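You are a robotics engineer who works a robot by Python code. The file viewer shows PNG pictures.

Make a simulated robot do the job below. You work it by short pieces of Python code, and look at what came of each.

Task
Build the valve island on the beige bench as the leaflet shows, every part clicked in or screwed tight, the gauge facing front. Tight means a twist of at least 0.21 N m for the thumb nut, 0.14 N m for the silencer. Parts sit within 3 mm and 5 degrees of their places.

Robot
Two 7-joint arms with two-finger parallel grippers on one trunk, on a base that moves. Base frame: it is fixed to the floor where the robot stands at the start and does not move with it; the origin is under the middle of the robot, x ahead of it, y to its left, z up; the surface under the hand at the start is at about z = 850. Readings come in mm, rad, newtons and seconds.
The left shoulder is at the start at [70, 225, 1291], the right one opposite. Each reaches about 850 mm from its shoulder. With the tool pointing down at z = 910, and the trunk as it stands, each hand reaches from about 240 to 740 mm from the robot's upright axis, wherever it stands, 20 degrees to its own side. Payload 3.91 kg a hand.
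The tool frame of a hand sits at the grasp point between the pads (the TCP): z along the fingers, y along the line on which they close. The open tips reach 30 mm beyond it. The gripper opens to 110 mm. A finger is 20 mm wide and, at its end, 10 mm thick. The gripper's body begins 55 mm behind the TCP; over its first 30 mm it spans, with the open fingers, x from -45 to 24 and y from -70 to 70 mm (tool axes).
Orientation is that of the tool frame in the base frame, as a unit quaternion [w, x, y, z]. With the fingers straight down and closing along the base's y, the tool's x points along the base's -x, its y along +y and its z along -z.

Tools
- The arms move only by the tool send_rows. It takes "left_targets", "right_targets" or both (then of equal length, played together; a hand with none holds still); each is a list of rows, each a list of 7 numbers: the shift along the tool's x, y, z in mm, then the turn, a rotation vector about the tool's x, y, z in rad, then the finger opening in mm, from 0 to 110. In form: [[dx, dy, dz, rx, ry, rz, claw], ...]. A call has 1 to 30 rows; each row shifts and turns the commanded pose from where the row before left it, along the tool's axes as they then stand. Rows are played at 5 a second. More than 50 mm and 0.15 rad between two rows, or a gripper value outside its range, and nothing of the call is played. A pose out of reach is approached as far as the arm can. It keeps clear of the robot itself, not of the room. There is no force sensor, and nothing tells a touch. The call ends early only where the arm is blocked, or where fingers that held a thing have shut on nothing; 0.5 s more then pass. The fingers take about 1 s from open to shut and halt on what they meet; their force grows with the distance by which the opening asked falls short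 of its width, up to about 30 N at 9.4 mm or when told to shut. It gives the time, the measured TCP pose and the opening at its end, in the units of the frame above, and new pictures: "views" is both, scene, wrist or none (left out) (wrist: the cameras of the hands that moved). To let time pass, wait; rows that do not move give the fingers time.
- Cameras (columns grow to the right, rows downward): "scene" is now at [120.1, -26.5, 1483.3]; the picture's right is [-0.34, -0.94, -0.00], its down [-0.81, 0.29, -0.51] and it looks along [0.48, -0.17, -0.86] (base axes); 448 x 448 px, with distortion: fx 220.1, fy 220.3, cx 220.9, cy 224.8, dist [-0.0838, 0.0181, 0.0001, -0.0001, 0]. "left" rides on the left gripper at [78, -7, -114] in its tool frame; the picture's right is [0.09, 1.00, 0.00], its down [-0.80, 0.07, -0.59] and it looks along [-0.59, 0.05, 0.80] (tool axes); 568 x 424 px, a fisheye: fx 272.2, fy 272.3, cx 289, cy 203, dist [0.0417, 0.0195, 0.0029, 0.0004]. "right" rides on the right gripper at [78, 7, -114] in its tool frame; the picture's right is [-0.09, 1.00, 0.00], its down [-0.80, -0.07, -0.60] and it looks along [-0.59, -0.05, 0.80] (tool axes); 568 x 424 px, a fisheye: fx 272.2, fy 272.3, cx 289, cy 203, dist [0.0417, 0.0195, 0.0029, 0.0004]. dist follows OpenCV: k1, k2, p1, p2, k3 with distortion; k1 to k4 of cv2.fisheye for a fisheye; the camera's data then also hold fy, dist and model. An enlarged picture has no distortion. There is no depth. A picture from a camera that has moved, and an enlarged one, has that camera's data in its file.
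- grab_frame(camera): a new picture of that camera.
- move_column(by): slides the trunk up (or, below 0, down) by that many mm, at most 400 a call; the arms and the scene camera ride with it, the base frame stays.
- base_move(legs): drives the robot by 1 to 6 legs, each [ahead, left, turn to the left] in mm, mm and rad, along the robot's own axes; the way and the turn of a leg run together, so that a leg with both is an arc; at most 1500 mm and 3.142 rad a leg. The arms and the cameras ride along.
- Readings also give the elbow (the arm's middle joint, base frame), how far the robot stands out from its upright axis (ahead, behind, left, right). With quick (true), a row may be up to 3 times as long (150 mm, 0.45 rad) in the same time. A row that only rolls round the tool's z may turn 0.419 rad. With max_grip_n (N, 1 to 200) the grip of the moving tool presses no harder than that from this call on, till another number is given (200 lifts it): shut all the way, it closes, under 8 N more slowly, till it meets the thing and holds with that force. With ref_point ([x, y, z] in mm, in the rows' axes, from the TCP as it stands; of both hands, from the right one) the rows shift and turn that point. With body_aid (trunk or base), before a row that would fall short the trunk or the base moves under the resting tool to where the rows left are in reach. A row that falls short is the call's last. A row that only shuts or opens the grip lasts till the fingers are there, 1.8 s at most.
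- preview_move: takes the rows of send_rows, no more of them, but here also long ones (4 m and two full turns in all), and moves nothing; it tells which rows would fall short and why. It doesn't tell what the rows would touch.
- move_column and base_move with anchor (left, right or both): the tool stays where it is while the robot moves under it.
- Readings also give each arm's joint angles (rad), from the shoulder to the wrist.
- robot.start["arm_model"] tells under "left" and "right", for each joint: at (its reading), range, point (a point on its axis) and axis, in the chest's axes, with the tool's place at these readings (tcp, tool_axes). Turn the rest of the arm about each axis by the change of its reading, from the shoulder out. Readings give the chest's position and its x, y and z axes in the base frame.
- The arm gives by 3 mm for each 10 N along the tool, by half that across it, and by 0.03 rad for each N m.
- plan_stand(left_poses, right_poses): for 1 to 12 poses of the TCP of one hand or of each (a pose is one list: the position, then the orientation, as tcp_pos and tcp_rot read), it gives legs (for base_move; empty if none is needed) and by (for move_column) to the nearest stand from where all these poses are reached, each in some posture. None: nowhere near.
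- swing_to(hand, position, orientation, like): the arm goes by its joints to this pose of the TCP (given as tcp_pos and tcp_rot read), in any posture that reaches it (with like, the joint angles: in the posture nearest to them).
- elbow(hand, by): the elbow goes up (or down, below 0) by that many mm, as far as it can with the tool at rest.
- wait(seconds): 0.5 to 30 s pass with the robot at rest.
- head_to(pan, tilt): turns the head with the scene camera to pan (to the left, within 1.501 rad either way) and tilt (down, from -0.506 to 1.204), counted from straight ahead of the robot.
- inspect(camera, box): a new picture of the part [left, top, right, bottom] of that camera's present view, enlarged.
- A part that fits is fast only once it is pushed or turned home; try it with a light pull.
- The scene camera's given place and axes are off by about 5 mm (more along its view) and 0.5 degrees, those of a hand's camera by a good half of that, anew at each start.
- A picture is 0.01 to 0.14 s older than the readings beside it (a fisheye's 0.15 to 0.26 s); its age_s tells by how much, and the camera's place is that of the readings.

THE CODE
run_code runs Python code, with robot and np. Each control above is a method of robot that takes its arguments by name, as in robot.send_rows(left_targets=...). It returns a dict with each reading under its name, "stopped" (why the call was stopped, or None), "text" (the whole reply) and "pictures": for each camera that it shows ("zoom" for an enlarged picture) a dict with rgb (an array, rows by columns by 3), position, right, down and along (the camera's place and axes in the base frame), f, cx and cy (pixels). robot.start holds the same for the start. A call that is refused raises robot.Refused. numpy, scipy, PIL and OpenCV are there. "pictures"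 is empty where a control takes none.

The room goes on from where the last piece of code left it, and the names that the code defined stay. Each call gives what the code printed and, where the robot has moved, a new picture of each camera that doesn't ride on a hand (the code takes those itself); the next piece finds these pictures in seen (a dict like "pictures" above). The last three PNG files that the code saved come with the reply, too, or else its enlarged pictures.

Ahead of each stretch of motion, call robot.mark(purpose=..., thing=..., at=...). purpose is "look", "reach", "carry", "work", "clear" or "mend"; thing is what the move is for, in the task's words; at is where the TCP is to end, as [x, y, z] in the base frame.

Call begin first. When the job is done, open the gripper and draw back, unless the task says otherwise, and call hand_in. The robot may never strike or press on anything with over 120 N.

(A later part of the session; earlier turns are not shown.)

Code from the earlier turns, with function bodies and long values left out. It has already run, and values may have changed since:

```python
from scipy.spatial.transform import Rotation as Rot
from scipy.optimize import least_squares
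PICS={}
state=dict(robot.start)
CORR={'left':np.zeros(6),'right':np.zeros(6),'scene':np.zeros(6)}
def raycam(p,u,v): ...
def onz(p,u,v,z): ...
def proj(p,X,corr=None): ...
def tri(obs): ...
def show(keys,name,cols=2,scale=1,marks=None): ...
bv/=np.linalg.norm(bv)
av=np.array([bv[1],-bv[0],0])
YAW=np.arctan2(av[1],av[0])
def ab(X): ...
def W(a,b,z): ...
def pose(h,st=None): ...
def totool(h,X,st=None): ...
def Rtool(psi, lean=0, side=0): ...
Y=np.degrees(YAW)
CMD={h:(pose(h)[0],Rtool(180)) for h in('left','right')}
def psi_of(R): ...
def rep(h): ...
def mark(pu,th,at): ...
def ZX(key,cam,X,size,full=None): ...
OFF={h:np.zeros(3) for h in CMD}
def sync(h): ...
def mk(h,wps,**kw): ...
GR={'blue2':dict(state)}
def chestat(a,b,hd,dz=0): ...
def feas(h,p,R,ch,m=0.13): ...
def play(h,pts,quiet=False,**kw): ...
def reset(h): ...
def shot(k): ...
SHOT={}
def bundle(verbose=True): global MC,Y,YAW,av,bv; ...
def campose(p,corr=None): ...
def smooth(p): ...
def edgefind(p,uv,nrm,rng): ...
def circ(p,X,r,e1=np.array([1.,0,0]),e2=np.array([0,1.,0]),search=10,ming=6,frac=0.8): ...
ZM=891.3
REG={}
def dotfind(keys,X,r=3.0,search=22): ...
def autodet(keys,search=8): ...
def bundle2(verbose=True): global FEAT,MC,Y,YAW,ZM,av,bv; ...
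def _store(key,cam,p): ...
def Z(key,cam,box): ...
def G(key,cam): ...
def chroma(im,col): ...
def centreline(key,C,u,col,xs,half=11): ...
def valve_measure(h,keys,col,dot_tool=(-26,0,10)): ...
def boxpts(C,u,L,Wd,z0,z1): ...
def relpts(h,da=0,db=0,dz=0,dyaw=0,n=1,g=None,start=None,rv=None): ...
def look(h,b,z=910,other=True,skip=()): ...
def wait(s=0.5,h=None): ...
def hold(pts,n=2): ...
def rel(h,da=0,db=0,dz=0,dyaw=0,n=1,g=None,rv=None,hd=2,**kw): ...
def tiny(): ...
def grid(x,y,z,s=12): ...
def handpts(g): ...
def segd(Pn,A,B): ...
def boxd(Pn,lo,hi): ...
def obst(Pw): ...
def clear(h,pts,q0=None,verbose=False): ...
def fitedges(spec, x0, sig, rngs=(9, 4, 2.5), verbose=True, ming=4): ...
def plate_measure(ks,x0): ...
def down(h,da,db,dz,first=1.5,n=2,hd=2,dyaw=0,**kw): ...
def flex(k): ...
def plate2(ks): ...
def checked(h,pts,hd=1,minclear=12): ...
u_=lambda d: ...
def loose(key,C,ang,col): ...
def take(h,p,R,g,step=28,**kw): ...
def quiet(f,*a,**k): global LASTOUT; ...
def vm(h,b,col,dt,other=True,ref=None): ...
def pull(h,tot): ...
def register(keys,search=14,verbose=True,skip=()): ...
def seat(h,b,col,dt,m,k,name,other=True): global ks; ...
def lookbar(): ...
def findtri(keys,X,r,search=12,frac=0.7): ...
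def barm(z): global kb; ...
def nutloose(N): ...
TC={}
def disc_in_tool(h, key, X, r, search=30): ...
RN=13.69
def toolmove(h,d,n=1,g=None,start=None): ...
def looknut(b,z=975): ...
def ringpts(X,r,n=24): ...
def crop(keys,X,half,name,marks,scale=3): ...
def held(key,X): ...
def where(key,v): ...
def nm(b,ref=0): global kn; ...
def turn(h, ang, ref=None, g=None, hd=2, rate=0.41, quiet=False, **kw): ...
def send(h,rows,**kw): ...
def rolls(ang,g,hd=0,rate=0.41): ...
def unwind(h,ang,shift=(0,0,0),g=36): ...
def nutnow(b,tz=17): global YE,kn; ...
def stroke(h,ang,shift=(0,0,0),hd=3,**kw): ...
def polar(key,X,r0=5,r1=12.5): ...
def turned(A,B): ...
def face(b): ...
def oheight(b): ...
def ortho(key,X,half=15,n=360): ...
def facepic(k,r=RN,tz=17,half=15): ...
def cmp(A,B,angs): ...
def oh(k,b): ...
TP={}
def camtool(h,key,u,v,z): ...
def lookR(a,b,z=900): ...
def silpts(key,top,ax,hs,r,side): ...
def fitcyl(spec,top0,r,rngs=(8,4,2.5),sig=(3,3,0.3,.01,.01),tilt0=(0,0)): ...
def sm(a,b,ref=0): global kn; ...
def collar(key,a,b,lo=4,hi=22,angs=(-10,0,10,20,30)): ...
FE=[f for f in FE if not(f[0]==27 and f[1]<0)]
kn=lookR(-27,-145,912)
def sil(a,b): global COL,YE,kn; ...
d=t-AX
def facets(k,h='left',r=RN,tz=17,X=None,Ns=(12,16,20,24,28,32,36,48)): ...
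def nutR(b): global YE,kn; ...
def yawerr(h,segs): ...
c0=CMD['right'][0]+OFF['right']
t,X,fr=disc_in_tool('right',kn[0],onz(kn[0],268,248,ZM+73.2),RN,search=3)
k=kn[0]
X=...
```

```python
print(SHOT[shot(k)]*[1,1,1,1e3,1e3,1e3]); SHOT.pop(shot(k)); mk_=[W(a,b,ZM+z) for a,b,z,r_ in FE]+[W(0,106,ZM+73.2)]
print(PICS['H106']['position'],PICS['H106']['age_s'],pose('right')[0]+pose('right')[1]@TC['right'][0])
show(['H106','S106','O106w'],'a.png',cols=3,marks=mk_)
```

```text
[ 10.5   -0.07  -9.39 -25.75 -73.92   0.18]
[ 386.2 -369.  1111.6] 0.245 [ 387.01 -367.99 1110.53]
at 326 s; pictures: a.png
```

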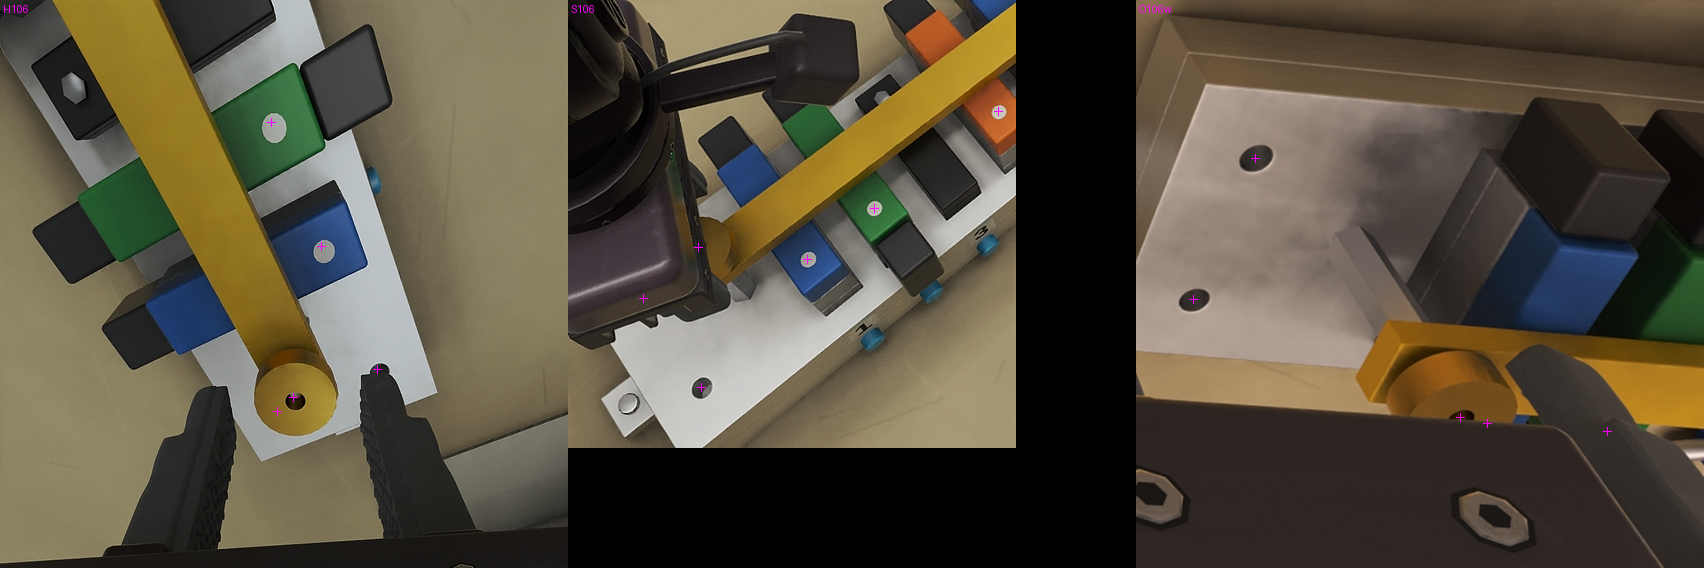

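```python
FE1=list(FE); FE=[f for f in FE1 if f[2]>0]+[(-0.1,105.85,73.2,3.3)]
t,X,fr=disc_in_tool('right',kn[0],onz(kn[0],268,248,ZM+73.2),RN,search=3); print(t,ab(X),fr)
assert np.hypot(t[0],t[1])<6 and 28<t[2]<42
mark('work','thumb nut',W(0,106,980))
d=t-[-0.5,0,16.5]; send('right',[[*(d/2),0,0,0,40],[*(d/2),0,0,0,36]]+[[0,0,0,0,0,0,0]]*2); rep('right')
def yawreg():
    Z('_h','right',[160,0,410,250]); quiet(register,'_h'); Rc=campose('_h')[1]@(TC['right'][1]@Rot.from_rotvec(CORR['right'][3:]).as_matrix()).T; e=Rot.from_matrix(Rc@CMD['right'][1].T).as_rotvec()*1000
    print('  nreg',len(REG.get(shot('_h'),[])),e,yawerr('right',[((-49.4,105),(-49.4,164))])); return e[2]
y0=yawreg()
for j in range(6):
    send('right',rolls(0.09,0,3)); rep('right'); y=yawreg()
    if y-y0>7.8: break
show(['_h'],'a.png',scale=0.5)
```

```text
[-0.55 -0.17 33.52] [ -0.05 107.12 964.23] 0.85
right t 327.5 p [ 432.6 -308.3  980.2] psi 238.31 zax [    3.    -1. -1000.] gap 26.7 | err [-0.48 -1.63  0.22] mrad [-0.78 -2.72  5.4 ] q [1.63, -0.173, -1.951, 1.62, -1.176, 0.031, 1.787] stop None
  nreg 3 [-1.01 -4.74  3.83] [4.4]
right t 328.4 p [ 432.7 -308.1  980.1] psi 233.33 zax [    4.     0. -1000.] gap 26.7 | err [-0.38 -1.43  0.12] mrad [-0.01 -4.47  8.58] q [1.623, -0.171, -1.95, 1.616, -1.176, 0.026, 1.869] stop None
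  nreg 3 [ 1.12 -6.37 11.18] [13.2]
right t 329.3 p [ 432.6 -308.   980.1] psi 228.16 zax [    1.    -6. -1000.] gap 26.5 | err [-0.48 -1.33  0.12] mrad [-6.3  -0.6   8.22] q [1.609, -0.171, -1.937, 1.609, -1.199, 0.016, 1.955] stop None
  nreg 3 [-6.78 -1.34  6.34] [6.5]
right t 330.2 p [ 432.4 -308.2  980.1] psi 223.43 zax [   -1.    -3. -1000.] gap 26.3 | err [-0.68 -1.53  0.12] mrad [-2.59  1.14 15.75] q [1.595, -0.166, -1.925, 1.604, -1.213, 0.007, 2.03] stop None
  nreg 2 [-3.41  0.88 12.95] [12.6]
at 330 s; pictures: scene, a.png
```

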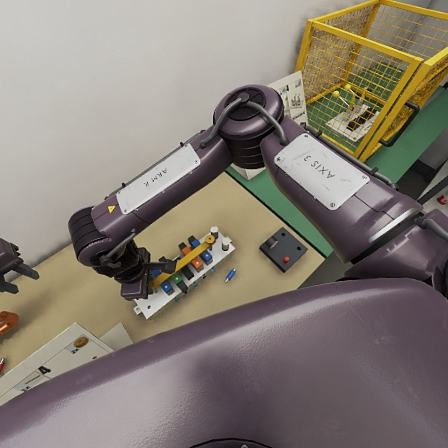

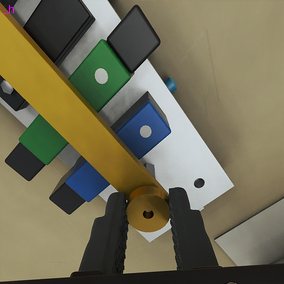

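```python
PG=TP['plug']; FE=[f for f in FE1 if f[1]>-100]
mark('clear','thumb nut',W(0,100,1020))
send('right',[[0,0,0,0,0,0,38]]); OFF['right']=np.array([0.5,-0.5,0.5]); c0=CMD['right'][0]+OFF['right']
mark('reach','red plug',PG+[0,0,15])
checked('right',mk('right',[(c0+[0,0,42],Rtool(226),38),(PG+[0,0,115],Rtool(Y+268),32),(PG+[0,0,38],Rtool(Y+270))],blend=50),hd=3)
ZX('Rpl','right',PG-[0,0,8],90); ZX('Spl','scene',PG+[20,0,0],40); G('Rf','right'); ZX('Rga','right',TP['hub']+[10,0,0],130); show(['Rpl','Rga','Spl'],'a.png',cols=3,scale=0.9,marks=[PG,TP['hub']])
```

```text
{'gun_hand': (331, 0), 'gun_arm': (351, 0), 'leaf_hand': (60, 0), 'leaf_arm': (101, 0), 'wall_hand': (298, 0), 'wall_arm': (323, 0)} q [ 1.79  1.31 -2.44  2.22 -0.99 -0.33  0.43] elbow [-378. -415. 1353.]
right t 335.2 p [ 177.  -634.5  935.4] psi 258.88 zax [    3.    -3. -1000.] gap 32.0 | err [-1.38 -0.63 -1.64] mrad [-3.09 -2.54  2.93] q [1.557, 1.365, -2.168, 2.222, -1.061, -0.361, 0.405] stop None
at 335 s; pictures: scene, a.png
```

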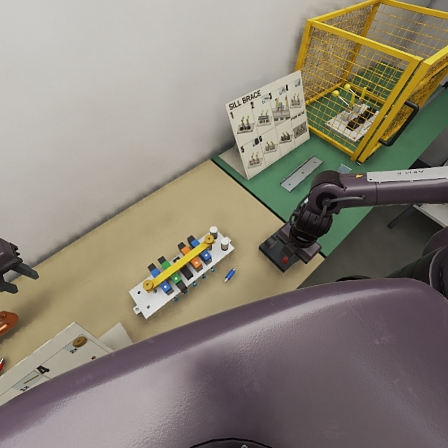

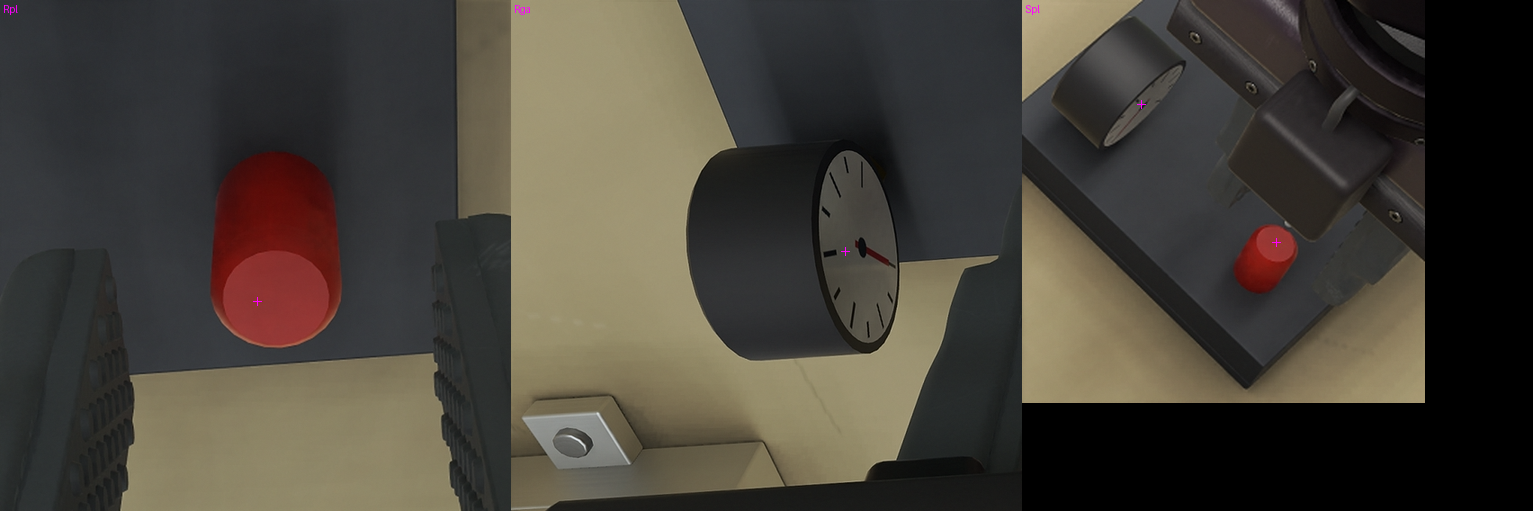

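```python
RP=6.17
t,X,fr=disc_in_tool('right','Rpl',onz('Rpl',276/.9,298/.9,PG[2]),RP,search=4); print(t,X,fr); assert np.hypot(t[0],t[1])<5 and 30<t[2]<44
d=t-[-0.7,0,14]; pts=toolmove('right',d,2,24); play('right',hold(pts+[(*pts[-1][:2],0)],1)); assert 13<state['right_finger_gap']<16.5
p,R=pose('right'); ZX('Rpl2','right',p+R@[0,0,20],90); print(disc_in_tool('right','Rpl2',p+R@[-0.7,0,14],RP,search=40))
mark('carry','red plug',W(-27,145,929)); OFF['right']=np.array([-0.7,-0.6,-0.5]); c0=CMD['right'][0]+OFF['right']
checked('right',mk('right',[(c0+[0,0,35],),(c0+[0,0,85]+10*bv,),(W(-60,140,1015),),(W(-27,145,990),),(W(-27,145,955),)],blend=40),hd=3)
kn=lookR(-27,145,905); show(kn,'a.png',cols=3,scale=0.9,marks=[W(-27,145,ZM)])
```

```text
[-3.58 -0.38 38.76] [ 177.29 -632.69  897.16] 0.575
right t 336.7 p [ 178.9 -631.4  909.7] psi 258.80 zax [   -3.     0. -1000.] gap 13.7 | err [-0.41 -0.28 -2.58] mrad [0.28 2.81 1.66] q [1.489, 1.297, -2.185, 2.159, -0.979, -0.382, 0.393] stop None
(array([-0.07, -0.18, 15.07]), array([ 178.72, -632.78,  895.97]), np.float64(0.7))
{'gun_hand': (288, 13), 'gun_arm': (318, 14), 'leaf_hand': (41, 14), 'leaf_arm': (43, 14), 'wall_hand': (339, 13), 'wall_arm': (343, 14)} q [ 1.47 -0.27 -1.9   1.53 -1.26 -0.08  1.44] elbow [ -68. -123. 1308.]
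right t 340.8 p [ 414.2 -261.8  956.9] psi 258.80 zax [   -2.    -1. -1000.] gap 13.7 | err [-0.57  0.69  1.4 ] mrad [-1.27  1.55  1.66] q [1.56, -0.3, -1.974, 1.56, -1.171, -0.007, 1.501] stop None
reg ['H107', 'H107w', 'H107x'] 5 rms px 0.04 [-0.89  0.71 -0.47 -0.51 -0.33 -0.12]
reg ['S107'] 2 rms px 0.16 [-0.19 -0.01  0.43  0.17 -0.13  0.21]
reg ['O107', 'O107w'] 6 rms px 0.14 [ 0.96  1.67  0.63 -1.44 -1.38 -1.34]
at 341 s; pictures: scene, a.png
```

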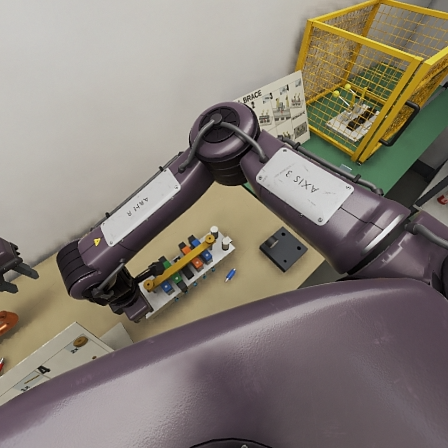

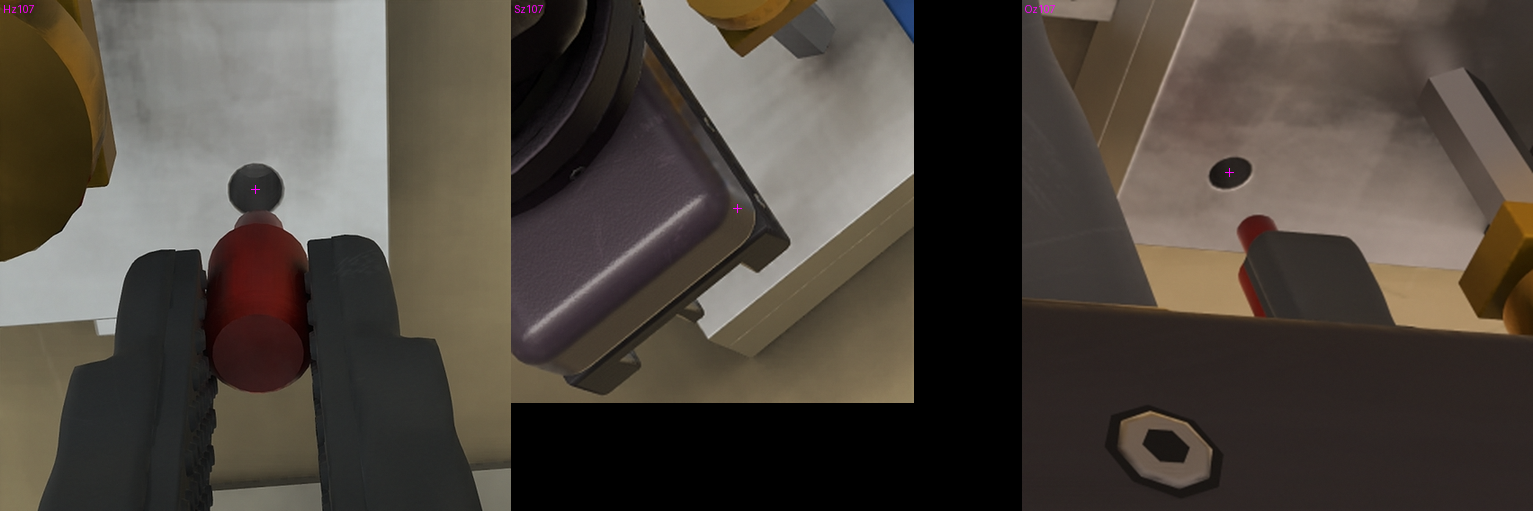

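```python
def fitend(keys,X0,r0,span=70,rngs=(8,4,2.5)):
    x=np.r_[X0,r0]
    for rng in rngs:
        D=[]
        for k in keys:
            v=campose(k)[0]-x[:3]; th=np.arctan2(v[1],v[0])+np.radians(np.linspace(-span,span,25)); U=np.c_[np.cos(th),np.sin(th),0*th]
            uv=proj(k,x[:3]+x[3]*U); t=np.gradient(uv,axis=0); n=np.c_[t[:,1],-t[:,0]]; n/=np.linalg.norm(n,axis=1)[:,None]
            d,s=edgefind(k,uv,n,rng); ok=s>4; D.append((k,U[ok],(uv+d[:,None]*n)[ok],n[ok]))
        f=lambda x:np.concatenate([((proj(k,x[:3]+x[3]*U)-uv)*n).sum(1) for k,U,uv,n in D])
        s=least_squares(f,x,loss='cauchy',f_scale=0.7); x=s.x
    print('end',ab(x[:3]),'r %.2f'%x[3],'res %.2f'%np.median(np.abs(s.fun))); return x[:3],x[3]
X0,e=tri([(kn[0],259/.9,232/.9),(kn[2],(1256-1022)/.9,230/.9)]); print(ab(X0),e)
E,r_=fitend([kn[0],kn[2]],X0,3.9)
p,R=pose('right'); print(totool('right',E),[np.round(x,2) for x in disc_in_tool('right',kn[0],p+R@[0,0,14],RP)])
crop([kn[0],kn[2]],E,60,'a.png',ringpts(E,r_,16),scale=3)
```

```text
[-27.47 144.59 908.5 ] [0.02, 0.02]
end [-27.34 144.7  908.16] r 3.90 res 0.25
Traceback (most recent call last):
  File "code121", line 15, in <module>
    p,R=pose('right'); print(totool('right',E),[np.round(x,2) for x in disc_in_tool('right',kn[0],p+R@[0,0,14],RP)])
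                                                                       ~~~~~~~~~~~~^^^^^^^^^^^^^^^^^^^^^^^^^^^^^^^
  File "code74", line 15, in disc_in_tool
    c=circ(key,X,r,search=search if it==0 else 2,frac=0.35); _,d=ray(key,*c[:2]); X=o+d*np.linalg.norm(X-o)*r/(r+c[2])
                                                                          ~^^^^
TypeError: 'NoneType' object is not subscriptable
at 341 s; pictures: none, as the robot has not moved
```

```python
EV=held(kn[0],E)
def em(a,b,ref=0):
    global kn
    kn=quiet(lookR,a,b,900); m=ab(where(kn[0],EV))-[a,b,ZM]; print('stub end',m,'flex',flex(kn[1])-ref,'nreg',len(REG.get(shot(kn[0]),[])),SHOT.get(shot(kn[0]))[:3]); return m
rel('right',0.34,0.25,-15,n=2,hd=3); m=em(-27,145); f0=flex(kn[1]); tiny()
if np.hypot(m[0],m[1])>1.2:
    rel('right',-m[0],-m[1],-0.3,n=1); m=em(-27,145); f0=flex(kn[1])
assert np.hypot(m[0],m[1])<1.4
down('right',-m[0],-m[1],-5-m[2],first=0.7); m=em(-27,145,f0)
if m[2]<-2:
    mark('work','red plug',W(-27,145,929))
    rel('right',0,0,-6,n=2); m=em(-27,145,f0)
show([kn[0],kn[2]],'a.png',scale=0.7)
```

```text
right t 341.9 p [ 415.9 -261.9  942.3] psi 258.80 zax [   -2.    -1. -1000.] gap 13.7 | err [0.74 0.41 1.8 ] mrad [-1.27  1.55  1.66] q [1.503, -0.3, -1.988, 1.52, -1.173, -0.049, 1.464] stop None
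stub end [ 0.53 -0.56  0.82] flex [-166.88  202.73] nreg 2 [1.15 1.58 1.05]
right t 343.0 p [ 413.9 -261.6  934.8] psi 258.80 zax [   -0.    -3. -1000.] gap 13.7 | err [-0.85  0.06  0.12] mrad [-2.81  0.28  1.66] q [1.489, -0.304, -2.0, 1.513, -1.162, -0.059, 1.463] stop None
stub end [-0.64 -0.46 -4.5 ] flex [0.28 0.11] nreg 2 [-0.02  0.29  0.19]
right t 343.9 p [ 414.3 -261.1  930.2] psi 258.80 zax [    3.    -3. -1000.] gap 13.7 | err [-0.45  0.56  1.52] mrad [-3.09 -2.54  1.66] q [1.48, -0.307, -2.009, 1.506, -1.155, -0.068, 1.463] stop None
stub end [ -0.81  -0.1  -10.85] flex [0.31 0.27] nreg 2 [-0.46 -0.36 -0.28]
at 344 s; pictures: scene, a.png
```

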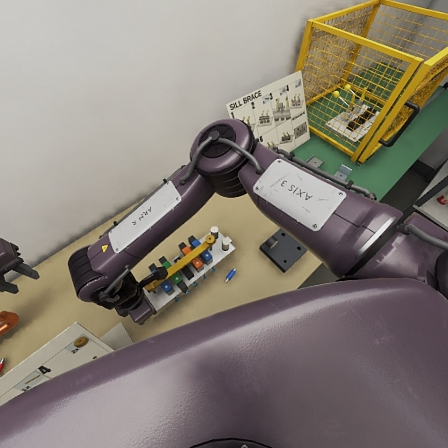

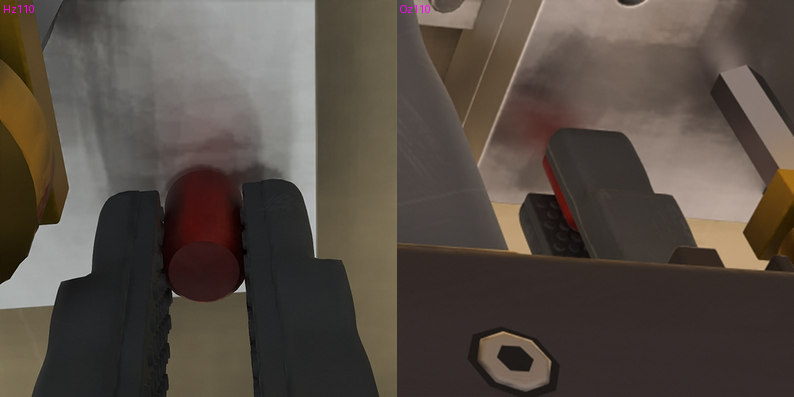

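```python
FE=[f for f in FE1 if f[1]>-100]+[(-0.1,105.85,73.2,3.3)]
for i in(107,108,109,110):
    quiet(register,[f'H{i}',f'H{i}w',f'H{i}x']); print(i,ab(where(f'H{i}',EV))-[-27,145,ZM],LASTOUT.strip())
rel('right',0,0,-8,n=3); m=em(-27,145,f0); show([kn[0],kn[2]],'a.png',scale=0.7)
```

```text
107 [-0.36 -0.19 17.  ] reg ['H107', 'H107w', 'H107x'] 7 rms px 0.11 [-0.77 -0.01 -0.1  -3.44 -0.59 -1.44]
108 [ 0.48 -0.59  1.44] reg ['H108', 'H108w', 'H108x'] 4 rms px 0.03 [ 1.2   1.95  0.54 -0.38  0.35 -0.17]
109 [-0.65 -0.46 -5.05] reg ['H109', 'H109w', 'H109x'] 4 rms px 0.04 [-0.01  0.01  0.65  0.17  0.15 -0.84]
110 [-0.9  -0.13 -9.42] reg ['H110', 'H110w', 'H110x'] 4 rms px 0.06 [-0.37  0.44 -1.46  0.08 -0.12  0.  ]
right t 345.0 p [ 415.2 -260.4  926.7] psi 258.80 zax [    4.    -2. -1000.] gap 13.7 | err [0.45 1.26 6.02] mrad [-1.82 -4.08  1.66] q [1.426, -0.29, -1.974, 1.484, -1.197, -0.115, 1.422] stop None
stub end [ -0.26  -0.01 -13.33] flex [-0.35 -0.55] nreg 4 [-0.39  1.61 -1.13]
at 345 s; pictures: scene, a.png
```

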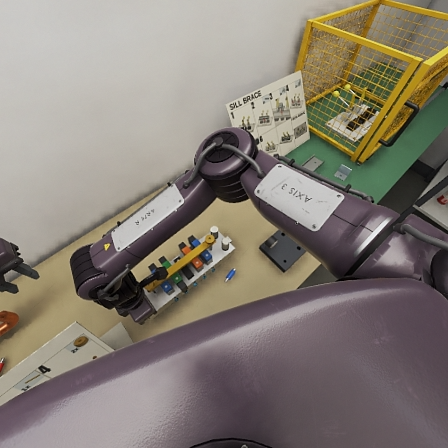

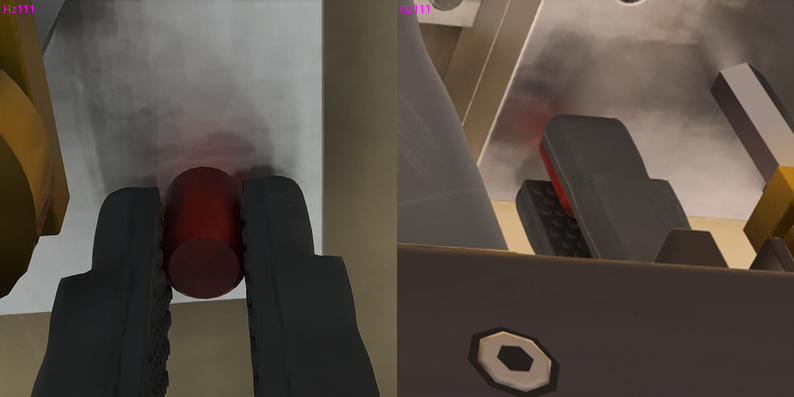

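```python
rel('right',0,0,-4.5,n=2); m=em(-27,145,f0)
for L in(10,12,13,14,15): print(L,proj('Hz107',E+[0,0,L]-7.4*bv))
print('edge seen at v',222/.9)
for k in('Hz107','Hz110','Hz111',kn[0]):
    p,R=pose('right',PICS[k]['st']); c=circ(k,where(k,EV)+[0,0,36.5],6.0,search=14,frac=0.3,ming=2); print(k,c and (np.round(c,2),raycam(k,*c[:2])*1000))
crop(['Hz107',kn[0]],E,100,'a.png',None,scale=2)
```

```text
right t 345.9 p [ 415.1 -260.3  926.6] psi 258.80 zax [    4.    -5. -1000.] gap 13.7 | err [ 0.35  1.36 10.42] mrad [-4.64 -3.8   1.66] q [1.424, -0.295, -1.976, 1.475, -1.201, -0.113, 1.421] stop None
stub end [ -0.13  -0.01 -13.3 ] flex [-1.45 -0.66] nreg 4 [0.17 0.37 0.42]
10 [282.79 239.92]
12 [282.83 246.35]
13 [282.85 249.61]
14 [282.87 252.91]
15 [282.89 256.24]
edge seen at v 246.66666666666666
Hz107 None
Hz110 (array([296.09, 388.12,   0.28,   0.35]), array([  6.55, -86.11, 996.26]))
Hz111 (array([293.1 , 384.88,   0.22,   0.48]), array([  3.85, -85.  , 996.37]))
Hz112 (array([287.68, 384.82,   0.17,   0.62]), array([  3.51, -84.88, 996.38]))
at 346 s; pictures: scene, a.png
```

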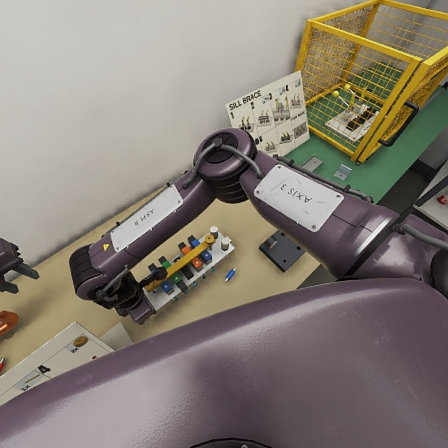

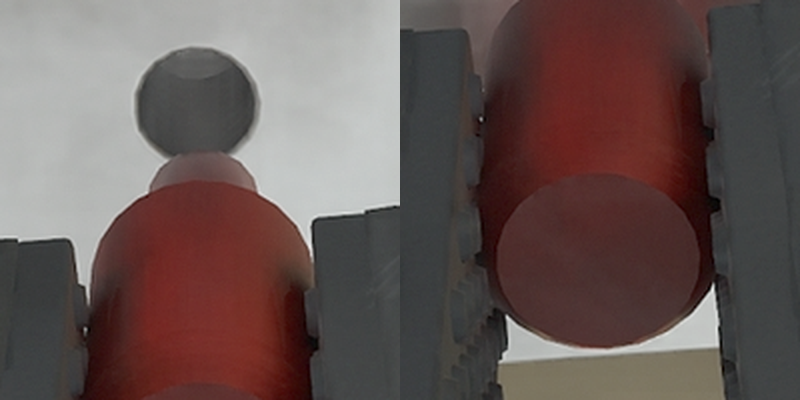

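```python
pull('right',11.2); m=em(-27,145,f0); tiny()
```

```text
right t 347.0 p [ 415.2 -260.3  926.6] psi 258.80 zax [   -0.    -3. -1000.] gap 13.7 | err [ 0.45  1.36 -0.78] mrad [-2.81  0.28  1.66] q [1.426, -0.291, -1.972, 1.484, -1.203, -0.115, 1.424] stop None
stub end [ -0.1   -0.12 -13.41] flex [0.38 0.07] nreg 4 [-0.27  0.67 -1.45]
at 347 s; pictures: scene, a.png
```

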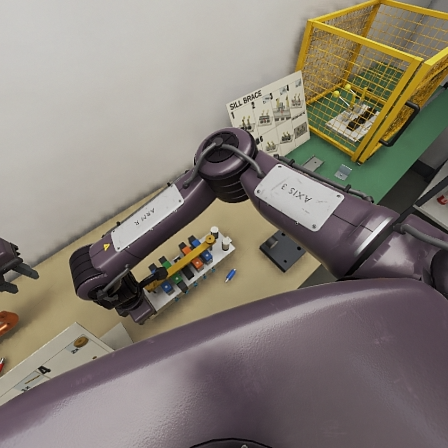

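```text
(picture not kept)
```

```python
rel('right',0,0,1.1,n=1); m=em(-27,145,f0); tiny(); assert m[2]<-12.9
GC=W(-115.2,-264.8,907.4)
# gauge face direction from the stored views: fit the dial's rim
def fitdial(keys,C,yaw,r,rngs=(6,3,2)):
    x=np.r_[C,yaw,r]; th=np.linspace(0,2*np.pi,48,endpoint=False)
    pts_=lambda x:x[:3]+x[4]*(np.outer(np.cos(th),[-np.sin(x[3]),np.cos(x[3]),0])+np.outer(np.sin(th),[0,0,1]))
    for rng in rngs:
        D=[]
        for k in keys:
            uv=proj(k,pts_(x)); t=np.roll(uv,-1,0)-np.roll(uv,1,0); n=np.c_[t[:,1],-t[:,0]]; n/=np.linalg.norm(n,axis=1)[:,None]; d,s=edgefind(k,uv,n,rng); D.append((k,s>8,uv+d[:,None]*n,n))
        s=least_squares(lambda x:np.concatenate([((proj(k,pts_(x))-uv)*n).sum(1)[ok] for k,ok,uv,n in D]),x,loss='cauchy',f_scale=0.7,x_scale=[1,1,1,.02,1]); x=s.x
    print('dial',ab(x[:3]),'yaw rel %.2f'%(np.degrees(x[3])-Y),'r %.2f'%x[4],'res %.2f'%np.median(np.abs(s.fun))); return x
x=fitdial(['St','Rt'],TP['hub']+0.5*av,YAW,19)
```

```text
right t 347.7 p [ 415.2 -260.3  926.6] psi 258.80 zax [   -0.    -3. -1000.] gap 13.7 | err [ 0.45  1.36 -1.88] mrad [-2.81  0.28  1.66] q [1.426, -0.29, -1.972, 1.487, -1.203, -0.117, 1.426] stop None
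stub end [ -0.13  -0.1  -13.39] flex [0.7  0.25] nreg 4 [-0.26  0.76 -1.5 ]
dial [-126.11 -264.97  906.82] yaw rel 0.05 r 17.93 res 0.03
at 348 s; pictures: scene, a.png
```

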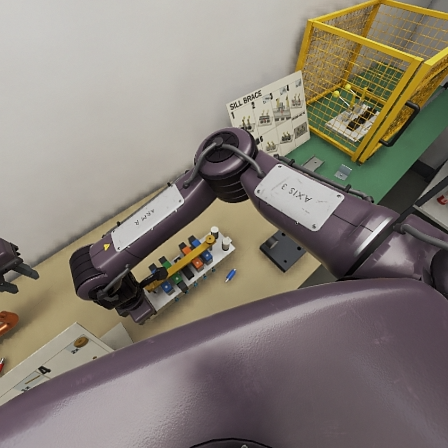

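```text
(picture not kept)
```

```python
GC=W(-115,-265,906.8); FE=[f for f in FE if not(f[0]==-27 and f[2]==0)]
mark('clear','red plug',W(-35,145,1010))
send('right',[[0,0,1.5,0,0,0,24]]); OFF['right']=np.array([-0.5,0,-0.5]); c0=CMD['right'][0]+OFF['right']
mark('reach','gauge',GC+[0,0,22])
checked('right',mk('right',[(c0+[0,0,35],None,24),(W(-55,145,1015),None,30),(GC+[0,0,112],None,40),(GC+[0,0,57],)],blend=35),hd=3)
ZX('Rga','right',GC,130); ZX('Sga','scene',GC+[0,0,10],40)
def gring(C,da,r=20,n=12):
    th=np.linspace(0,2*np.pi,n,endpoint=False); return C+da*av+r*(np.outer(np.cos(th),bv)+np.outer(np.sin(th),[0,0,1]))
show(['Rga','Sga'],'a.png',scale=0.9,marks=np.r_[gring(GC,11),gring(GC,-11)])
```

```text
{'gun_hand': (288, 0), 'gun_arm': (316, 0), 'leaf_hand': (39, 0), 'leaf_arm': (41, 0), 'wall_hand': (340, 0), 'wall_arm': (343, 0)} q [ 1.63  1.15 -2.09  2.09 -1.15 -0.2   0.53] elbow [-329. -413. 1346.]
right t 352.9 p [ 248.8 -647.2  965.6] psi 259.13 zax [    1.    -2. -1000.] gap 38.8 | err [0.8  0.73 1.3 ] mrad [-1.55 -1.27  7.29] q [1.716, 1.129, -2.182, 2.107, -1.117, -0.187, 0.55] stop None
at 353 s; pictures: scene, a.png
```

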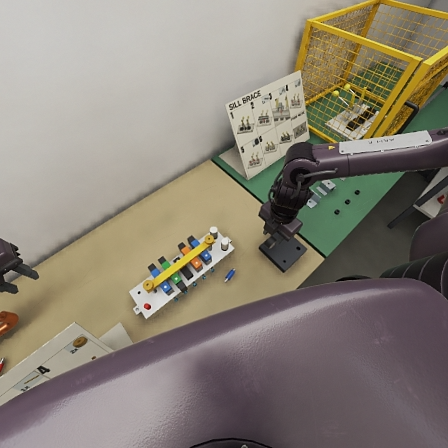

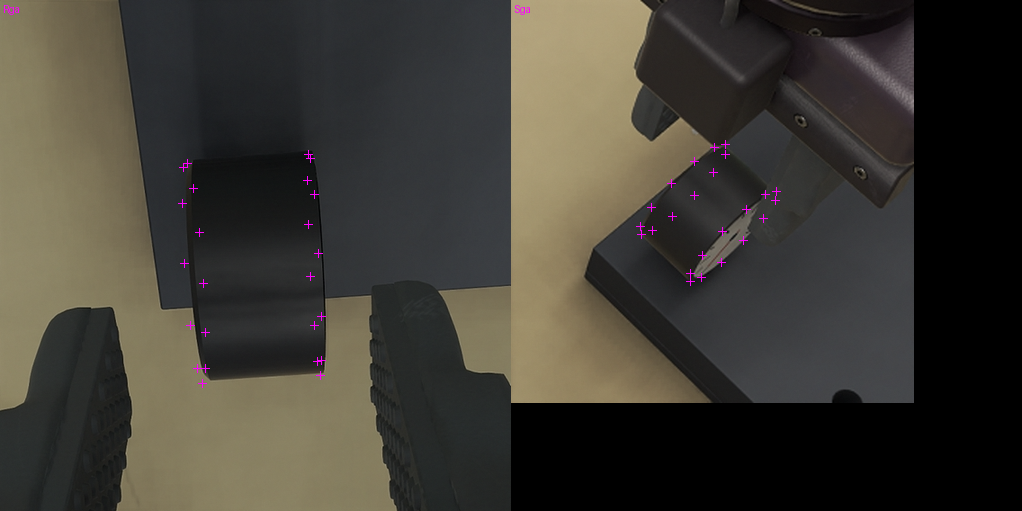

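```python
sync('right'); pts=mk('right',[(GC-0.7*av-0.4*bv+[0,0,23],Rtool(Y+269.75),34)],step=25); play('right',hold(pts+[(*pts[-1][:2],0)],1)); assert 19<state['right_finger_gap']<24
GR['gauge']=dict(state)
mark('carry','gauge',W(27,145,946)); OFF['right']=np.array([0,0.7,1]); c0=CMD['right'][0]+OFF['right']
checked('right',mk('right',[(c0+[0,0,35],),(c0+[0,0,118]+10*bv,),(W(24,140,1055),Rtool(Y+269.9)),(W(27,146,1020),),(W(27,145.3,976),)],blend=35),hd=3)
kn=lookR(27,145,910); show(kn,'a.png',cols=3,scale=0.9,marks=[W(27,145,ZM)])
```

```text
right t 355.0 p [ 246.4 -649.1  929.2] psi 258.72 zax [   -2.    -1. -1000.] gap 21.4 | err [ 0.46 -0.19  0.7 ] mrad [-1.27  1.55  4.48] q [1.618, 1.096, -2.204, 2.037, -1.019, -0.236, 0.51] stop None
{'gun_hand': (268, 14), 'gun_arm': (299, 15), 'leaf_hand': (47, 14), 'leaf_arm': (67, 15), 'wall_hand': (286, 15), 'wall_arm': (296, 15)} q [ 1.59 -0.33 -1.95  1.37 -1.19  0.09  1.36] elbow [ -64. -107. 1342.]
right t 359.7 p [ 463.7 -275.   977.6] psi 258.72 zax [   -2.    -1. -1000.] gap 21.4 | err [-3.39 -0.93  2.6 ] mrad [-1.27  1.55  1.86] q [1.625, -0.325, -1.977, 1.412, -1.157, 0.112, 1.393] stop None
reg ['H115', 'H115w', 'H115x'] 6 rms px 0.08 [ 0.54  0.86 -0.35 -2.3   0.05 -1.94]
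reg ['S115'] 3 rms px 0.12 [-0.18  0.24  0.76 -0.16 -0.1   0.18]
reg ['O115', 'O115w'] 2 rms px 0.09 [-0.5   0.15  0.21 -0.16 -0.63  0.05]
at 360 s; pictures: scene, a.png
```

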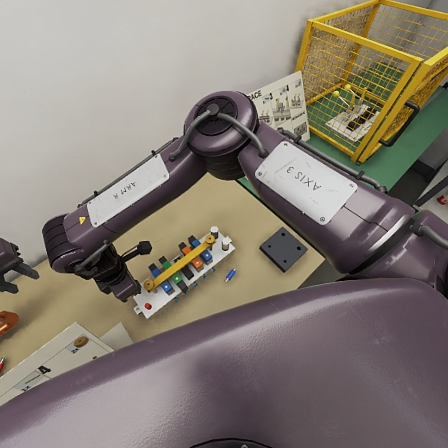

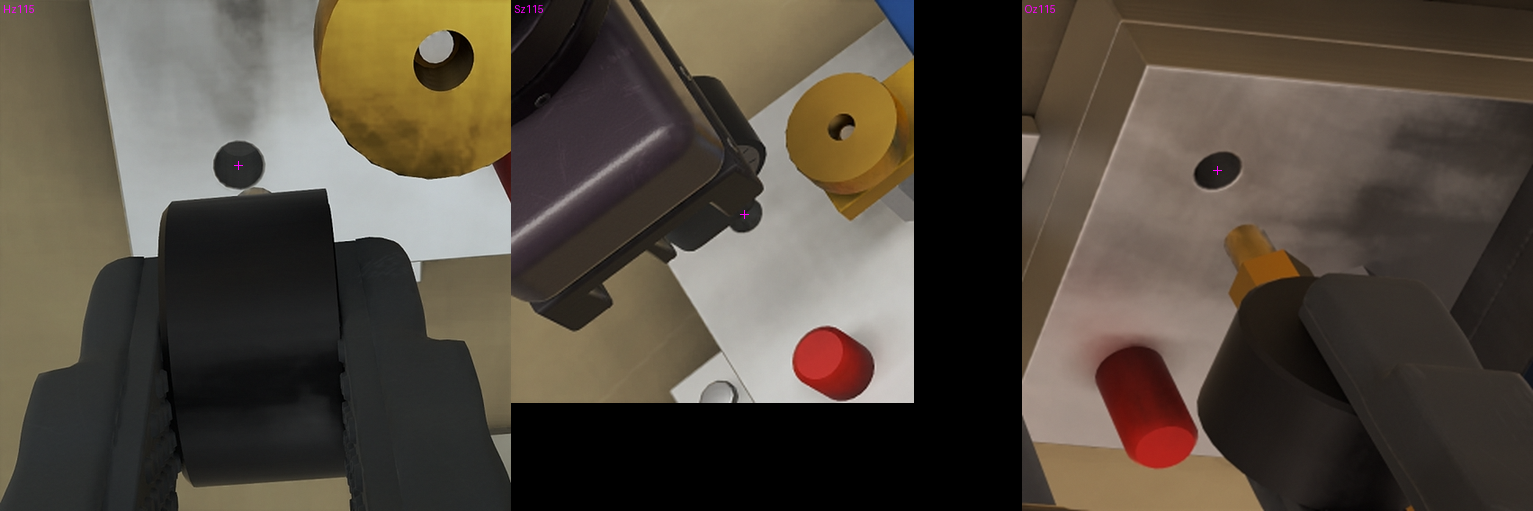

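```python
X0,e=tri([(kn[0],255/.9,207/.9),(kn[2],(1246-1022)/.9,241/.9)]); print(ab(X0),e)
E,r_=fitend([kn[0],kn[2]],X0,3.9,span=45,rngs=(5,3,2)); print(totool('right',E))
crop([kn[0],kn[2]],E,50,'a.png',ringpts(E,r_,16),scale=3)
```

```text
[ 23.93 144.92 910.39] [0.06, 0.06]
end [ 23.87 145.21 910.13] r 3.91 res 0.18
[-2.28  0.04 67.46]
at 360 s; pictures: a.png
```

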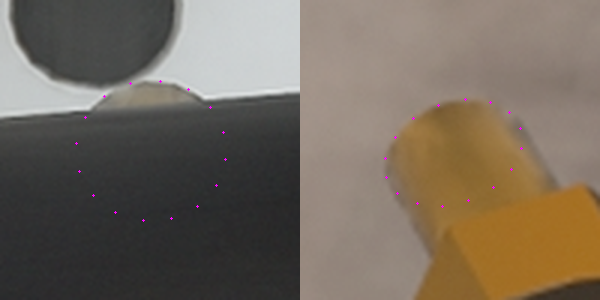

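```python
EV=held(kn[0],E); m=ab(E)-[27,145,ZM]
rel('right',-m[0],-m[1],2.8-m[2],n=2,hd=3); m=em(27,145); f0=flex(kn[1]); tiny()
if np.hypot(m[0],m[1])>1.2:
    rel('right',-m[0],-m[1],-0.3,n=1); m=em(27,145); f0=flex(kn[1])
assert np.hypot(m[0],m[1])<1.4
down('right',-m[0],-m[1],-6-m[2],first=0.7); m=em(27,145,f0); assert m[2]<-3
mark('work','gauge',W(27,145,945)); zfree=m[2]
rel('right',0,0,-15,n=4); m=em(27,145,f0)
show([kn[0],kn[2]],'a.png',scale=0.7)
```

```text
right t 360.8 p [ 468.8 -274.3  959. ] psi 258.72 zax [   -2.    -1. -1000.] gap 21.4 | err [-1.31  0.59  0.67] mrad [-1.27  1.55  1.86] q [1.588, -0.342, -2.011, 1.363, -1.134, 0.103, 1.367] stop None
stub end [ 1.11 -0.44  2.07] flex [-166.74  202.88] nreg 4 [-0.28  0.42  0.01]
right t 361.9 p [ 468.8 -273.3  950. ] psi 258.72 zax [   -2.    -4. -1000.] gap 21.4 | err [-0.31  0.94 -0.26] mrad [-4.08  1.83  1.86] q [1.567, -0.356, -2.03, 1.344, -1.126, 0.093, 1.365] stop None
stub end [-0.36  0.51 -7.45] flex [-0.34  0.3 ] nreg 4 [ 0.46  1.41 -0.93]
right t 363.2 p [ 468.1 -275.   945.3] psi 258.55 zax [   -1.    -6. -1000.] gap 21.4 | err [-1.01 -0.76 10.04] mrad [-5.63  0.56 -0.95] q [1.515, -0.347, -2.0, 1.307, -1.166, 0.051, 1.321] stop None
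stub end [ -0.36  -0.25 -12.62] flex [-3.09 -0.96] nreg 4 [0.85 0.73 0.23]
at 363 s; pictures: scene, a.png
```

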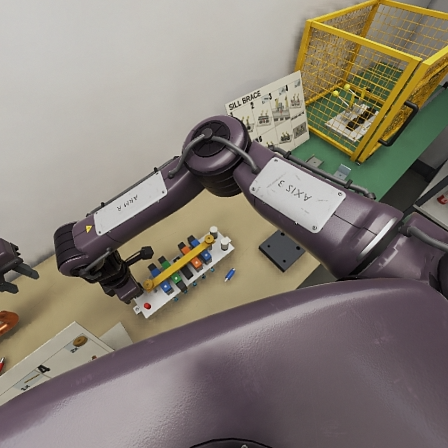

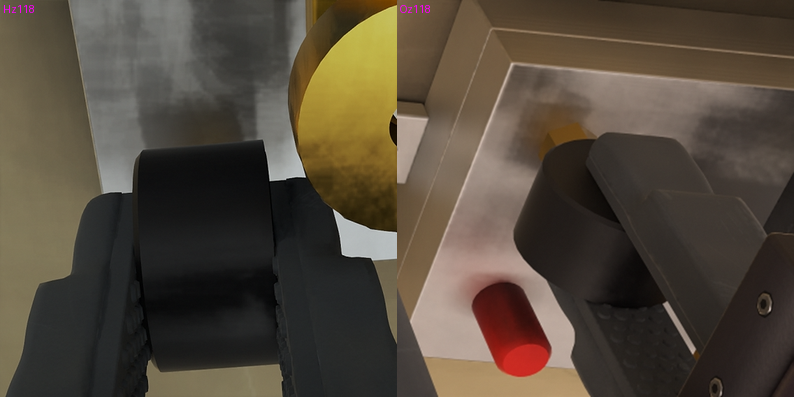

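```python
pull('right',11.0); m=em(27,145,f0); tiny()
```

```text
right t 364.3 p [ 468.1 -275.   945.3] psi 258.55 zax [   -1.    -6. -1000.] gap 21.4 | err [-1.01 -0.76 -0.96] mrad [-5.63  0.56 -0.95] q [1.518, -0.34, -1.995, 1.325, -1.168, 0.042, 1.33] stop None
stub end [ -0.33  -0.26 -12.58] flex [-0.51  0.1 ] nreg 4 [0.77 0.79 0.24]
at 364 s; pictures: scene, a.png
```

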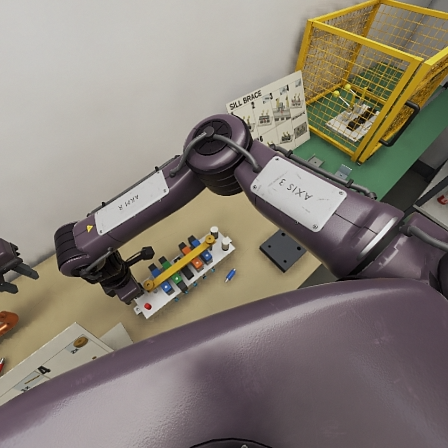

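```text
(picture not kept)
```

```python
rel('right',0,0,1.2,n=1); m=em(27,145,f0); tiny(); assert m[2]<-12.2
mark('clear','gauge',W(-40,-260,1130))
send('right',[[0,0,1.2,0,0,0,30]]); rep('right'); c0=CMD['right'][0]+OFF['right']
checked('right',mk('right',[(c0+[0,0,40],None,30),(c0+[0,0,100],None,50),(W(-40,-260,1130),None,100)],blend=40),hd=2)
FE=[f for f in FE if f[2]>0]
ZX('Sf1','scene',W(0,85,920),62); ZX('Sf2','scene',W(0,-85,920),62); register(['Sf1','Sf2']); G('Rf','right'); ZX('Rf1','right',W(0,30,920),120); ZX('Lf1','left',W(0,90,915),120)
show(['Sf1','Sf2','Rf','Lf1'],'a.png',cols=2,scale=1.1)
```

```text
right t 365.0 p [ 468.1 -275.   945.3] psi 258.55 zax [   -1.    -6. -1000.] gap 21.4 | err [-1.01 -0.76 -2.16] mrad [-5.63  0.56 -0.95] q [1.518, -0.339, -1.995, 1.328, -1.168, 0.04, 1.33] stop None
stub end [ -0.31  -0.27 -12.57] flex [-0.16  0.57] nreg 4 [0.73 0.78 0.22]
right t 366.0 p [ 468.3 -273.3  945.7] psi 259.13 zax [   -5.    -4. -1000.] gap 30.3 | err [-0.81  0.94 -0.56] mrad [-3.8   4.64  9.04] q [1.52, -0.344, -1.993, 1.321, -1.168, 0.047, 1.321] stop None
{'gun_hand': (268, 0), 'gun_arm': (296, 0), 'leaf_hand': (47, 1), 'leaf_arm': (66, 0), 'wall_hand': (284, 1), 'wall_arm': (294, 1)} q [ 2.04  0.99 -1.98  2.03 -1.45  0.23  0.65] elbow [-292. -396. 1422.]
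right t 369.4 p [ 319.9 -658.4 1130.5] psi 259.04 zax [   -2.    -1. -1000.] gap 100.5 | err [-2.13  0.01  1.5 ] mrad [-1.27  1.55  7.5 ] q [2.194, 0.935, -2.159, 2.053, -1.347, 0.278, 0.679] stop None
reg ['Sf1', 'Sf2'] 5 rms px 0.09 [-0.13  0.    0.17  0.12 -0.37 -0.62]
at 369 s; pictures: scene, a.png
```

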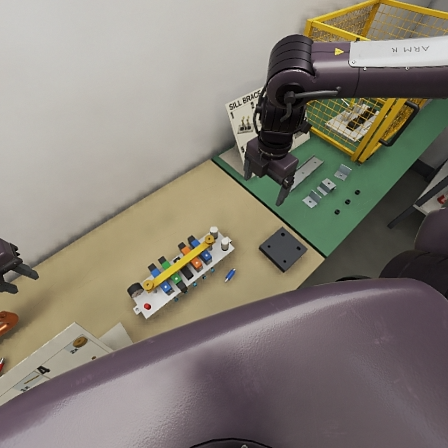

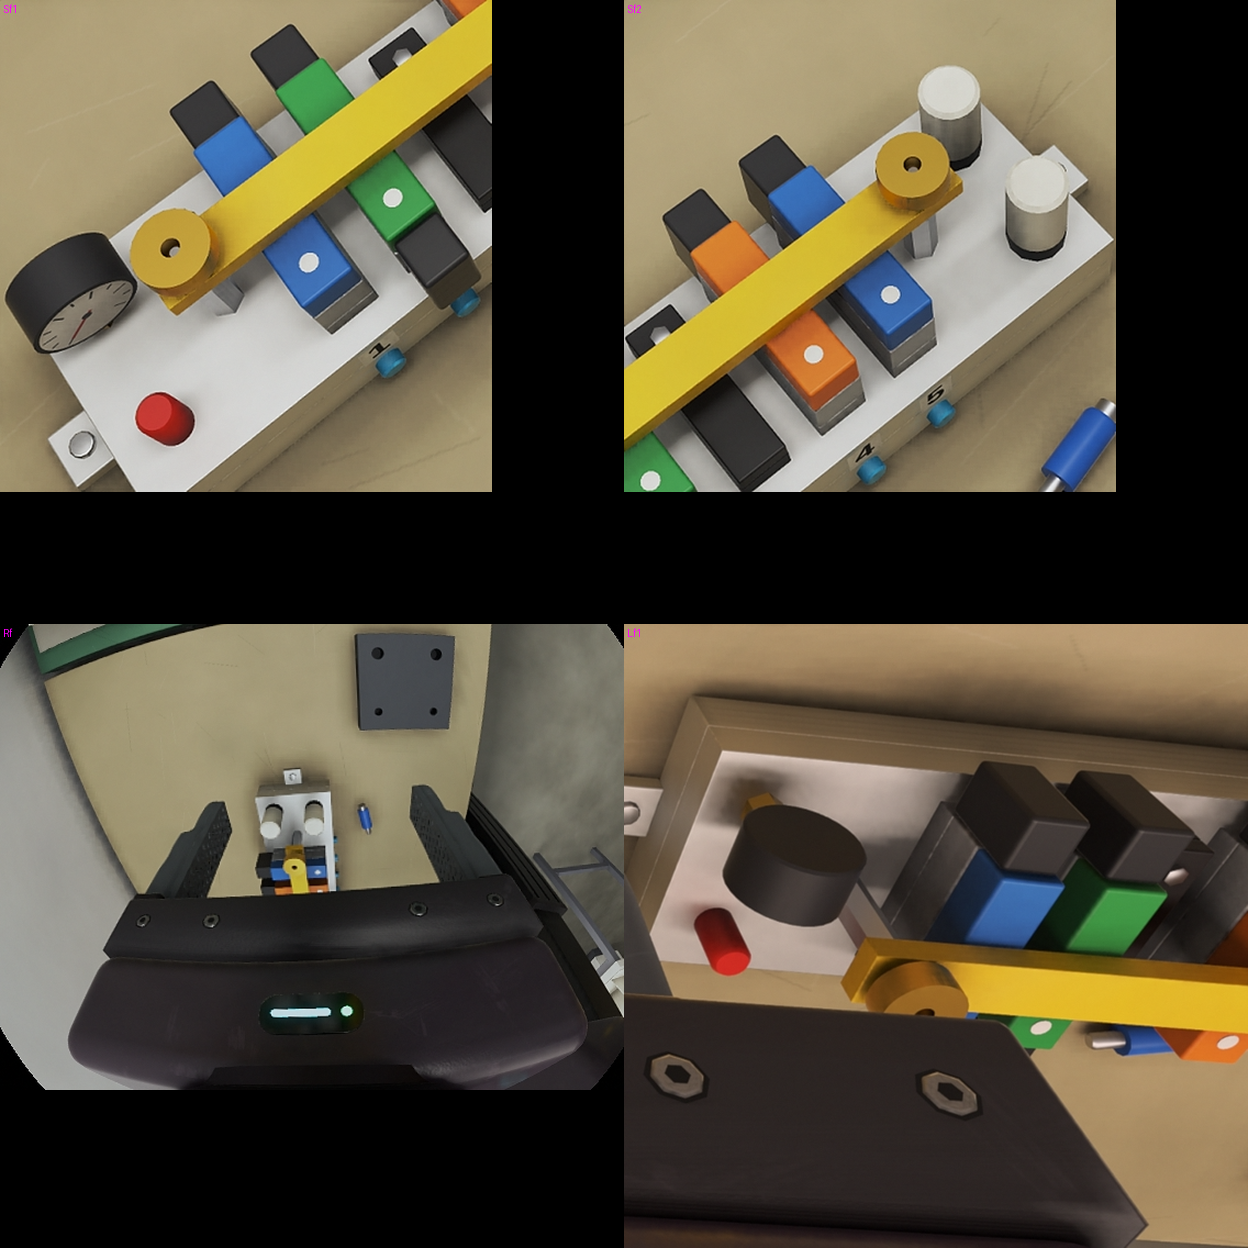

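```python
register('Lf1')
k='Sf1'; th=np.linspace(0,2*np.pi,48,endpoint=False)
pts_=lambda x:W(x[0],x[1],ZM+31.6)+17.93*(np.outer(np.cos(th),[-np.sin(x[2]),np.cos(x[2]),0])+np.outer(np.sin(th),[0,0,1]))
x=np.array([16,145,YAW])
for rng in(5,3,2):
    uv=proj(k,pts_(x)); t=np.roll(uv,-1,0)-np.roll(uv,1,0); n=np.c_[t[:,1],-t[:,0]]; n/=np.linalg.norm(n,axis=1)[:,None]; d,s=edgefind(k,uv,n,rng); uv=uv+d[:,None]*n
    s=least_squares(lambda x:((proj(k,pts_(x))-uv)*n).sum(1),x,loss='cauchy',x_scale=[1,1,.02]); x=s.x
print('dial a,b',x[:2],'yaw from front %.2f'%(np.degrees(x[2])-Y),np.median(np.abs(s.fun)))
print('plug top',findtri(['Sf1','Lf1'],W(-27,145,ZM+24),6.1,8,0.4))
ZX('Rf2','right',W(0,-100,930),110); register('Rf2')
for b in(72,36,-36,-72): print(b,findtri(['Sf1','Sf2','Lf1','Rf2'],W(-26,b,ZM+46.5),3.5))
for a in(27,-27): print('sil',findtri(['Sf2','Rf2'],W(a,-145,ZM+45.3),12.5,6,0.5))
print('plate screw',ab(tri([('Sf1',402/1.1,57/1.1),('Lf1',(1177-624)/1.1,(878-624)/1.1)])[0])-[0,0,ZM])
Z('Sall','scene',[0,190,330,400]); show(['Sall'],'a.png',scale=1.5)
```

```text
reg ['Lf1'] 2 rms px 0.09 [-1.63  0.49  0.15 -0.53 -0.87  0.34]
dial a,b [ 15.85 145.34] yaw from front 0.30 0.10106509874287807
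plug top (array([-26.64, 145.02,  24.29]), [0.03, 0.03])
reg ['Rf2'] 1 rms px 0.01 [-0.65  0.74 -0.06 -0.81 -0.71  0.06]
72 (None, ['Sf1'])
36 (array([-25.95,  36.29,  46.52]), [0.01, 0.01])
-36 (array([-26.03, -36.56,  46.49]), [0.02, 0.02])
-72 (array([-26.02, -72.84,  46.59]), [0.0, 0.0])
sil (array([  27.13, -144.97,   45.98]), [0.03, 0.03])
sil (array([ -27.1 , -144.83,   45.61]), [0.15, 0.15])
plate screw [27.99  0.28 21.67]
at 369 s; pictures: a.png
```

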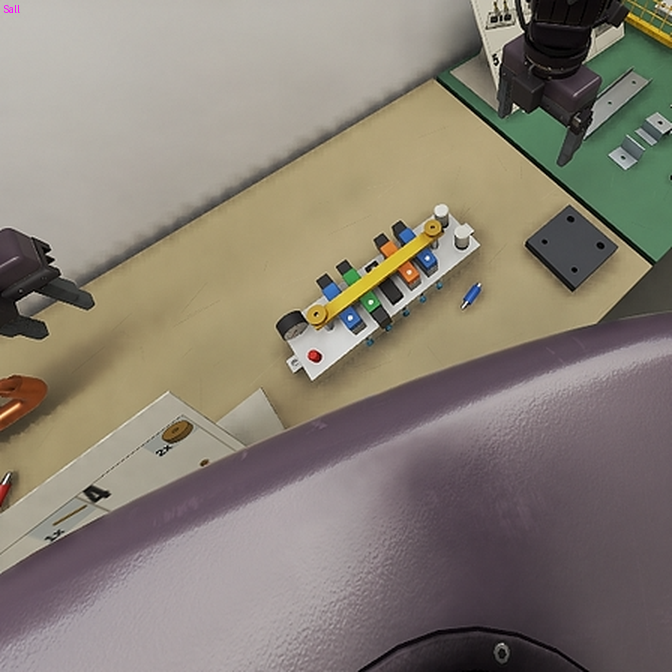

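Request:
hand_in()

```text
Handed in.
```

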